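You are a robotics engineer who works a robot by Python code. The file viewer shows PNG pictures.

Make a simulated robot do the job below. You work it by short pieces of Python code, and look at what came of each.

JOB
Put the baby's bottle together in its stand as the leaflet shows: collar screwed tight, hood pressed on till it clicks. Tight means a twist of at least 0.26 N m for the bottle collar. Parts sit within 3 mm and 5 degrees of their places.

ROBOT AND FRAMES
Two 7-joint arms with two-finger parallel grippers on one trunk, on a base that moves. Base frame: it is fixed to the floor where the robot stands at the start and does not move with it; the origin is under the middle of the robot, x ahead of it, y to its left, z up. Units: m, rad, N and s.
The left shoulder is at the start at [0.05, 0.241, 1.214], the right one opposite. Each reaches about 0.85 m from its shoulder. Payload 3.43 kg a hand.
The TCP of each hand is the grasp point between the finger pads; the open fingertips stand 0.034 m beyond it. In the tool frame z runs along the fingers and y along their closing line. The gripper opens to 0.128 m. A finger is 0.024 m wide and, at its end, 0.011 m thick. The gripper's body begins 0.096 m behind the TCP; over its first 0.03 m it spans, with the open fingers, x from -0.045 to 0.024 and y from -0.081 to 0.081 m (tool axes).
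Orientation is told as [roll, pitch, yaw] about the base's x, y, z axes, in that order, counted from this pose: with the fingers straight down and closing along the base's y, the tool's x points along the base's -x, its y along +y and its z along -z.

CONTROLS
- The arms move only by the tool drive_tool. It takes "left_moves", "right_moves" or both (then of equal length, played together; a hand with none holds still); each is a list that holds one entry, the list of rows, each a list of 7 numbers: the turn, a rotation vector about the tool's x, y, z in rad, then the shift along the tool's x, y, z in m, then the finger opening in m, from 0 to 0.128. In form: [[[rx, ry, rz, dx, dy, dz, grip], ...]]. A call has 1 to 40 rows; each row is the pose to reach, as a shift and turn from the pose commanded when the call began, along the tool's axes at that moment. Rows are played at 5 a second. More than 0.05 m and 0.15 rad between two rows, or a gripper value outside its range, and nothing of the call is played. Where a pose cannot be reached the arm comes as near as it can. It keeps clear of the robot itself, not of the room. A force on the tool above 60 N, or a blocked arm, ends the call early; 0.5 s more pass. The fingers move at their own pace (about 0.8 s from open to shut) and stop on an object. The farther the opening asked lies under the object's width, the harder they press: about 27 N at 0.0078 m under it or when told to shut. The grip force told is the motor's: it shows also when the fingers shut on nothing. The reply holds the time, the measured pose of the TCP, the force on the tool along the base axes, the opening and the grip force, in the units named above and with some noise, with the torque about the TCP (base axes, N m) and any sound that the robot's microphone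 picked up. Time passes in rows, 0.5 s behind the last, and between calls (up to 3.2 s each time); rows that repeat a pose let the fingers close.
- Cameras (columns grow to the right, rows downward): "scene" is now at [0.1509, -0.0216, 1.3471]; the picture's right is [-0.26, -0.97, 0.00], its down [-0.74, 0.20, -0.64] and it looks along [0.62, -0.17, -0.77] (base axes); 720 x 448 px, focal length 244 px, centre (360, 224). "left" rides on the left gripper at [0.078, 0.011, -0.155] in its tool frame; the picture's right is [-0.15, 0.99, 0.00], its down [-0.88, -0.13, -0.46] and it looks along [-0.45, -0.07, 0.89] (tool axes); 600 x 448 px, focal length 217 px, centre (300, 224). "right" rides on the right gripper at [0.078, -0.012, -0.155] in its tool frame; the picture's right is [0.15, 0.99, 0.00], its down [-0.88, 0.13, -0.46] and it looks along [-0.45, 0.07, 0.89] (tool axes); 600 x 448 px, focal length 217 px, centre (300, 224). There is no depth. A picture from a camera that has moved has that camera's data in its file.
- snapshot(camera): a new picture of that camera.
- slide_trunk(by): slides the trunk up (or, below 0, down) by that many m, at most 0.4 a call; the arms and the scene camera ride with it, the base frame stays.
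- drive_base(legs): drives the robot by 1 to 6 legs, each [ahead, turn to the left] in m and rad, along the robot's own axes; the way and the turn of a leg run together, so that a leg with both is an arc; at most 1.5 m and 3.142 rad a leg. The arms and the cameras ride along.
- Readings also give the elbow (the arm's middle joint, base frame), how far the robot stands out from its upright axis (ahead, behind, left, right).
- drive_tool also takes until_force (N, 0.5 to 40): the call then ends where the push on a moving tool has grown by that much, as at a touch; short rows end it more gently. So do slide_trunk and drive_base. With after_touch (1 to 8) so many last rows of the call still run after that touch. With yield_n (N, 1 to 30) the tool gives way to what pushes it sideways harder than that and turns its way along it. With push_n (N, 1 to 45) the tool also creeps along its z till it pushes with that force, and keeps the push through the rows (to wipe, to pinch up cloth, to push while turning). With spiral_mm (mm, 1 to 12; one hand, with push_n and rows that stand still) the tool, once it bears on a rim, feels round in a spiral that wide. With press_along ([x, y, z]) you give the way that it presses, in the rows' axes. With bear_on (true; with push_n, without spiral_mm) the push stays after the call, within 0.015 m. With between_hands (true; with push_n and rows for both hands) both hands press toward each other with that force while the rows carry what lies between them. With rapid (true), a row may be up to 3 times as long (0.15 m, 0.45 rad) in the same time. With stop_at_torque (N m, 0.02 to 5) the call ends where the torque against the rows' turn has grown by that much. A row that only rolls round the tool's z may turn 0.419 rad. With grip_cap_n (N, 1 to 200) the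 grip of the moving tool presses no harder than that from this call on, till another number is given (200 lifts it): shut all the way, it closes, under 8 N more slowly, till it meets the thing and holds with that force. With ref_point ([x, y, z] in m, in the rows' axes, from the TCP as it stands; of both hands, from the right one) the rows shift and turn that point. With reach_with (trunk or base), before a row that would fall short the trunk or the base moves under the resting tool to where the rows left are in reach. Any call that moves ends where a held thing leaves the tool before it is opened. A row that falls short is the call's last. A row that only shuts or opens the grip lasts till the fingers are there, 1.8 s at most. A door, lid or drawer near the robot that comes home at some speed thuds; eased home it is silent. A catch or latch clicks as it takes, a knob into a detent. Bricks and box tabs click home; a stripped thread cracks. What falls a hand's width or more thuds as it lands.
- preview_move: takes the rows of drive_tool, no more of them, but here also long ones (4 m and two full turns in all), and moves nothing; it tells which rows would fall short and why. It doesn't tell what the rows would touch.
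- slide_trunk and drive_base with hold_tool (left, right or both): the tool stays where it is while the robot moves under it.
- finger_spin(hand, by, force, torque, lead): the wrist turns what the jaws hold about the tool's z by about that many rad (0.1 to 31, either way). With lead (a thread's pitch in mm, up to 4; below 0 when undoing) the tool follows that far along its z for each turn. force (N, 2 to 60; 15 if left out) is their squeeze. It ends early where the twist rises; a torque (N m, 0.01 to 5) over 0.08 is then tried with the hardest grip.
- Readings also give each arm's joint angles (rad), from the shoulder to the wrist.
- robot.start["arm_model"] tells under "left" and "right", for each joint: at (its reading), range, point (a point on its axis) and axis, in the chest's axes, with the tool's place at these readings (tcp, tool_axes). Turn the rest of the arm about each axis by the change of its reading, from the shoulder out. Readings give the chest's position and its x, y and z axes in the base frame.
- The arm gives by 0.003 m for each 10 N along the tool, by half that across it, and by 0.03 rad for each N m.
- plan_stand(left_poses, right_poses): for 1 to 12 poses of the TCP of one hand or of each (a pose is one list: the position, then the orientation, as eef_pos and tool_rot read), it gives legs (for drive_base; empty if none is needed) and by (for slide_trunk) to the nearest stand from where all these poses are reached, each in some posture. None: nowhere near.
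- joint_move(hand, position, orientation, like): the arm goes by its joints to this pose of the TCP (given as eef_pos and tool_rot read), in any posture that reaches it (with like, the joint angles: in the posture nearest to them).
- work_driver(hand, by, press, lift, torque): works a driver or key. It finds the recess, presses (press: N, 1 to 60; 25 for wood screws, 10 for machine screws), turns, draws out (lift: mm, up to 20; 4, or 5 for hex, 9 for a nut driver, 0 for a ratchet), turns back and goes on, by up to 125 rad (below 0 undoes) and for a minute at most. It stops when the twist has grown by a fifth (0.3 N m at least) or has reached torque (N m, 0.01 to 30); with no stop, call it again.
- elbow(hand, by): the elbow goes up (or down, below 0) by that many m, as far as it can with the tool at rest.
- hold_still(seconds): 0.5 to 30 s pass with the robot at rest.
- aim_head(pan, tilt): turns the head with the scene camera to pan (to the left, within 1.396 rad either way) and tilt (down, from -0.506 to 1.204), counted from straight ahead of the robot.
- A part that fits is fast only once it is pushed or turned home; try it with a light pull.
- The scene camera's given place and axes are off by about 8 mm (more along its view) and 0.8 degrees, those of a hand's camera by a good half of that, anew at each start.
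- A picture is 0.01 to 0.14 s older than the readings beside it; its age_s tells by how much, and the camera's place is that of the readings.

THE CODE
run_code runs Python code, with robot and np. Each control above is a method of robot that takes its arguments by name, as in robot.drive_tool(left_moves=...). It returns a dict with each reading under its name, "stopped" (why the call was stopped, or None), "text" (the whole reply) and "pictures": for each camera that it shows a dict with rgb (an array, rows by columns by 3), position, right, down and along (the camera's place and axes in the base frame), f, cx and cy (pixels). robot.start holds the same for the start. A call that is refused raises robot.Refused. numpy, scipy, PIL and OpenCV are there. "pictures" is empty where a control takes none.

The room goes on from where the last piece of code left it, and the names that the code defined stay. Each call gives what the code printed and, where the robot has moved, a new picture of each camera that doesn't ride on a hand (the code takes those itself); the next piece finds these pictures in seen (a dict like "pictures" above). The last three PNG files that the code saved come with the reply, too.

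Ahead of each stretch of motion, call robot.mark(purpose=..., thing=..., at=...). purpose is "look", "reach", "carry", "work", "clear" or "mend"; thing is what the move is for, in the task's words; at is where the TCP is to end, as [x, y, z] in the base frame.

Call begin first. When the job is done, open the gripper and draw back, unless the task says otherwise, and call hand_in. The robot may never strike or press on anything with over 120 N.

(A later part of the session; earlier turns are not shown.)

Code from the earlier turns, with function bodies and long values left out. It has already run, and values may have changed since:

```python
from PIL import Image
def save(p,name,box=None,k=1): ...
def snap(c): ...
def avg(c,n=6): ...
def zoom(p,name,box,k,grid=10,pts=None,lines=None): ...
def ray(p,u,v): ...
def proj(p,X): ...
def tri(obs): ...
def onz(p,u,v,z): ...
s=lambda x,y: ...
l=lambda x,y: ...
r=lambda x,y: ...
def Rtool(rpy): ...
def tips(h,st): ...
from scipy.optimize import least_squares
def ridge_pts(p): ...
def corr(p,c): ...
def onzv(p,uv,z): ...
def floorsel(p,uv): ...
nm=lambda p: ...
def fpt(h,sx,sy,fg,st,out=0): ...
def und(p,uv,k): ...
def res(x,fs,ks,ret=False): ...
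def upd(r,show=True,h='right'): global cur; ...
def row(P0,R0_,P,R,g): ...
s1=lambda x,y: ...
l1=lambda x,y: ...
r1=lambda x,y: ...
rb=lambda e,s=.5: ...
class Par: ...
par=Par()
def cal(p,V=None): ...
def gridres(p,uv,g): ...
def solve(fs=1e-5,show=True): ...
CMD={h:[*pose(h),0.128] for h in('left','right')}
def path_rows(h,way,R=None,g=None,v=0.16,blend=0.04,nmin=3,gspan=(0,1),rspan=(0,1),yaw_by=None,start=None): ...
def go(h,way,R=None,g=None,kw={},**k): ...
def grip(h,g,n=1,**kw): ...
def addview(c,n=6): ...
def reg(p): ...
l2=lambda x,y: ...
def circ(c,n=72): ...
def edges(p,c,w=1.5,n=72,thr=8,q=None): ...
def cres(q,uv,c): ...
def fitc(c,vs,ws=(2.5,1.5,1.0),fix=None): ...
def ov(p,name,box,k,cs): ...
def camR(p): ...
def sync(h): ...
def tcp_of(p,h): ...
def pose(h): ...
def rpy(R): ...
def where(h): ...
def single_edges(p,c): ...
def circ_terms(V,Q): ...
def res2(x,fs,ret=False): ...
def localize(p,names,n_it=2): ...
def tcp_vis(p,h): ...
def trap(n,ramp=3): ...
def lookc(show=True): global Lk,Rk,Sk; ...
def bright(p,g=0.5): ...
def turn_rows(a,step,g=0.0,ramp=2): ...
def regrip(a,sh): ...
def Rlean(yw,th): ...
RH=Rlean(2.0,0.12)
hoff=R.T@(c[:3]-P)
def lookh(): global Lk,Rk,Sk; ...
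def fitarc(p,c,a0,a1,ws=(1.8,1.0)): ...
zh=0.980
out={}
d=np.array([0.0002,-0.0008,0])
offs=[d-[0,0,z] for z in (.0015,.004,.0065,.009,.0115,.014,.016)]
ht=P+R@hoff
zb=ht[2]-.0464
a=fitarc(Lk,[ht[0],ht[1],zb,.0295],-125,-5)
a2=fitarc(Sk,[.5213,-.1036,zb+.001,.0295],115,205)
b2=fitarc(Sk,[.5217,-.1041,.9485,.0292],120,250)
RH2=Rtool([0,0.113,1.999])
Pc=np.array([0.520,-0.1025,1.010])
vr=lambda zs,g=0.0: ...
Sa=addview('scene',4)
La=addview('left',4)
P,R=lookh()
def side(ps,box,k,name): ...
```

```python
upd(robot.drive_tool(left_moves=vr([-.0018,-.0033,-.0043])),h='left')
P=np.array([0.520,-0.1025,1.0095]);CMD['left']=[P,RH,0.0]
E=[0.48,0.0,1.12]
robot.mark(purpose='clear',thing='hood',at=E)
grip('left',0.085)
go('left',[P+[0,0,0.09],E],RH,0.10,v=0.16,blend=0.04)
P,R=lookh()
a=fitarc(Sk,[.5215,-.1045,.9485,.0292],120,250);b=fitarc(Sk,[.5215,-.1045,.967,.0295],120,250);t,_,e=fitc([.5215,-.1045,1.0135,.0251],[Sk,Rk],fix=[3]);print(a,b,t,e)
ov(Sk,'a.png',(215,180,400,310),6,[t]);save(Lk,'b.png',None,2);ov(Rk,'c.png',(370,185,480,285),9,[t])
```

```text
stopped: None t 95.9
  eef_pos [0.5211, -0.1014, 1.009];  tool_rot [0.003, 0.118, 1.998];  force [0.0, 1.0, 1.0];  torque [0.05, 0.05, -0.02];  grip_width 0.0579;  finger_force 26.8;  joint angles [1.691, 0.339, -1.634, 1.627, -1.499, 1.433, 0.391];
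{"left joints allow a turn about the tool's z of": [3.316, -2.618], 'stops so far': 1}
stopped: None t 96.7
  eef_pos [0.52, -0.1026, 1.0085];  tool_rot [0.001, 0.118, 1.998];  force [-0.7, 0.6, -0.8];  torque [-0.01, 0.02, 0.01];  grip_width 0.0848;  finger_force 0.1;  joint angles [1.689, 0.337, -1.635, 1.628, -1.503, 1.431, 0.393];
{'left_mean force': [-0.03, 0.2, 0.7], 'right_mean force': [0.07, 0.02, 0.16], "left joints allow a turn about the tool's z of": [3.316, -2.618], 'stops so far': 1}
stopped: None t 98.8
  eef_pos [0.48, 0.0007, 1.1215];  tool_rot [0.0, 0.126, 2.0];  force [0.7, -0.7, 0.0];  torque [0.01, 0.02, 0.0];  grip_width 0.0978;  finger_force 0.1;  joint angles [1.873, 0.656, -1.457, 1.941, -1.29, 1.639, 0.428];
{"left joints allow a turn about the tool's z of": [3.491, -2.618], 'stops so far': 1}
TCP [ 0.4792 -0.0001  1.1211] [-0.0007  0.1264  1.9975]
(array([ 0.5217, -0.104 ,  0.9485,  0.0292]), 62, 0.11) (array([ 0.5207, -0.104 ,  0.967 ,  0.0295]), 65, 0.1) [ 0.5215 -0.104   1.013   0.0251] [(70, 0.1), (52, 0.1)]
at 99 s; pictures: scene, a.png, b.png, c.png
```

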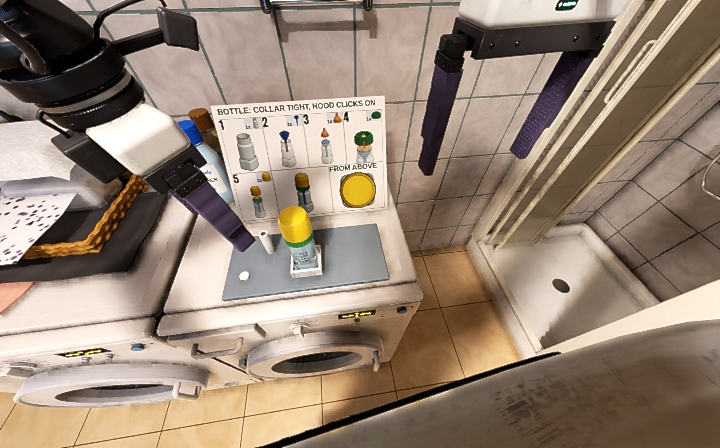

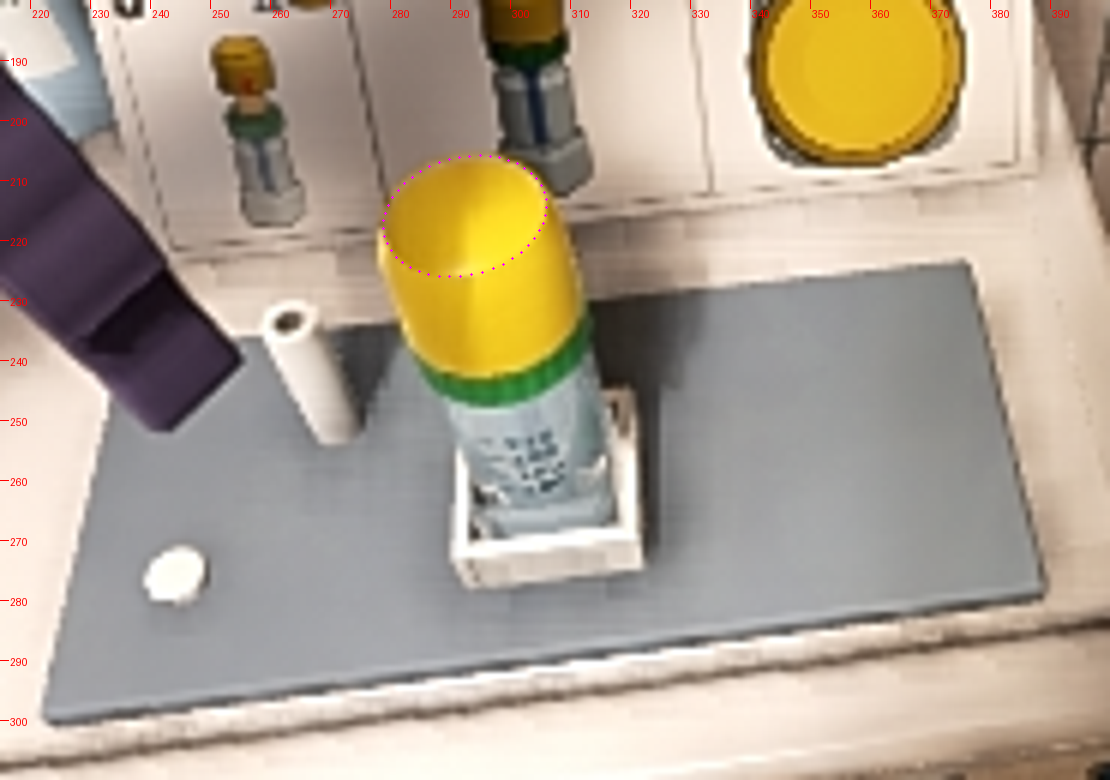

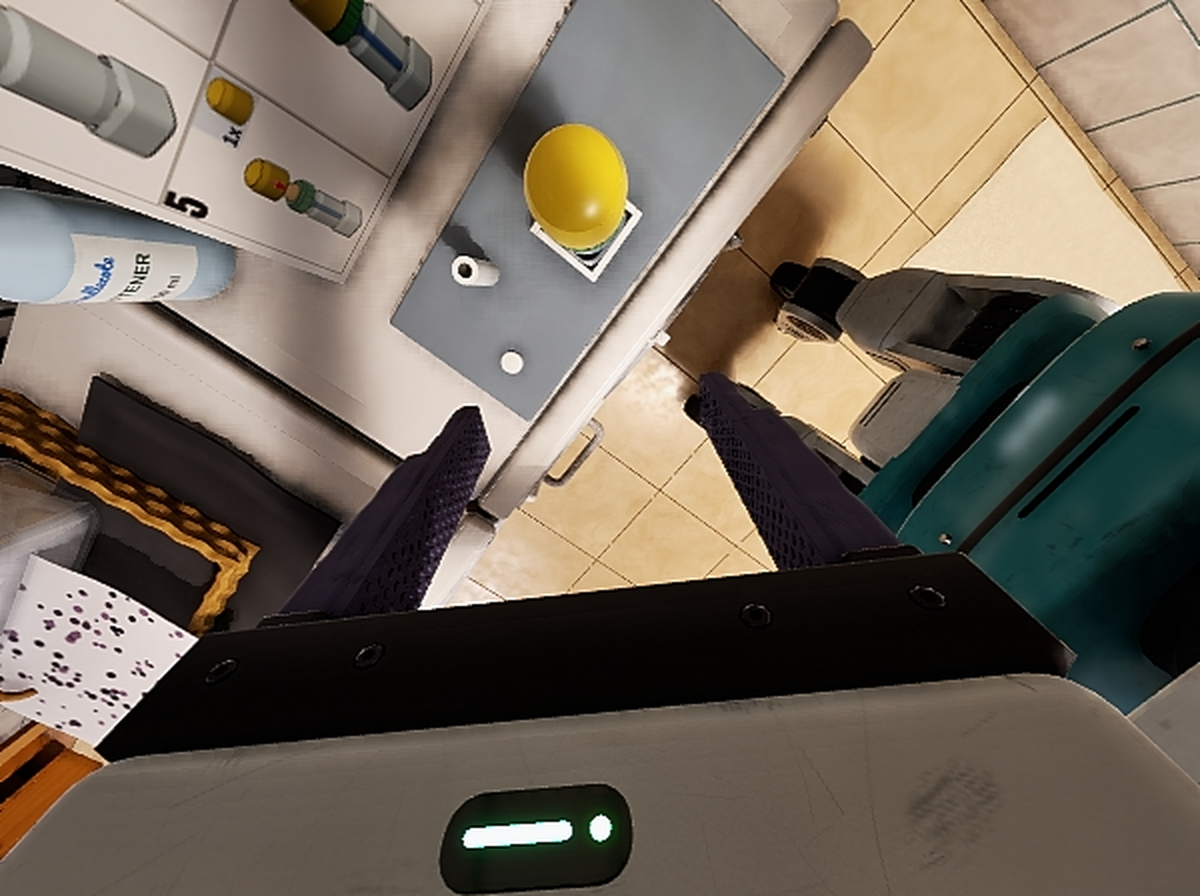

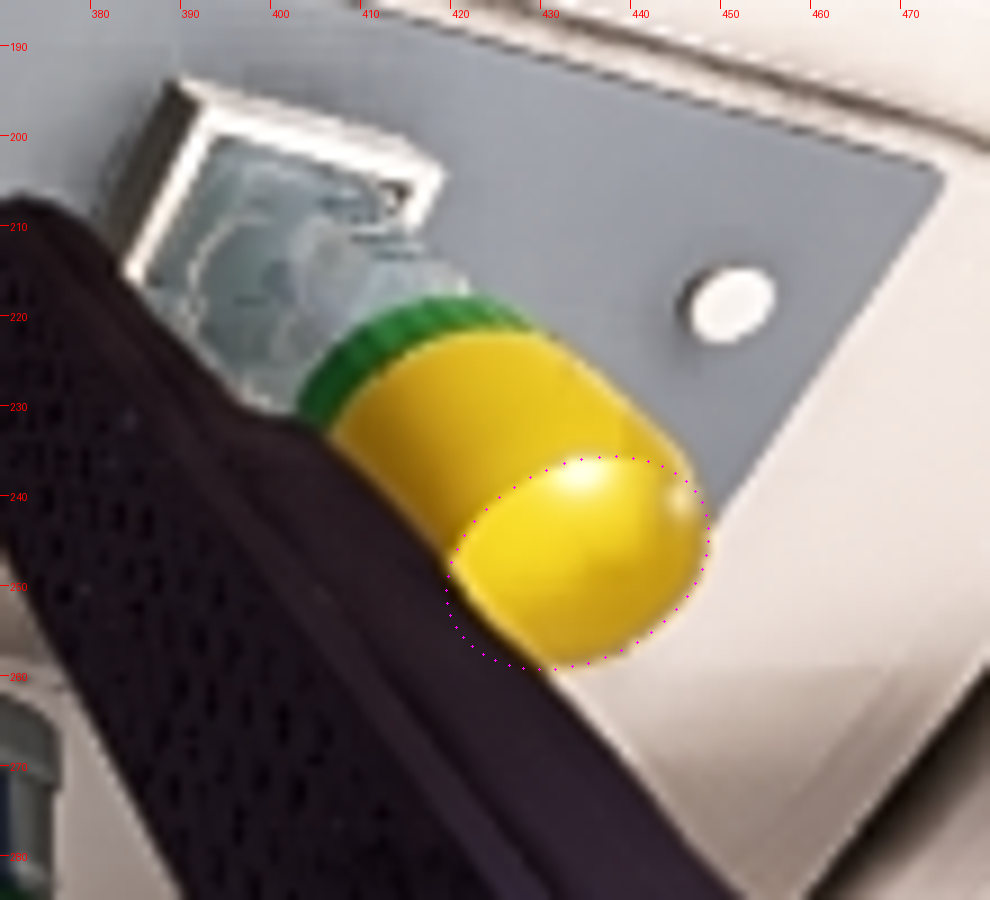

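Request:
hand_in()

```text
Handed in.
```

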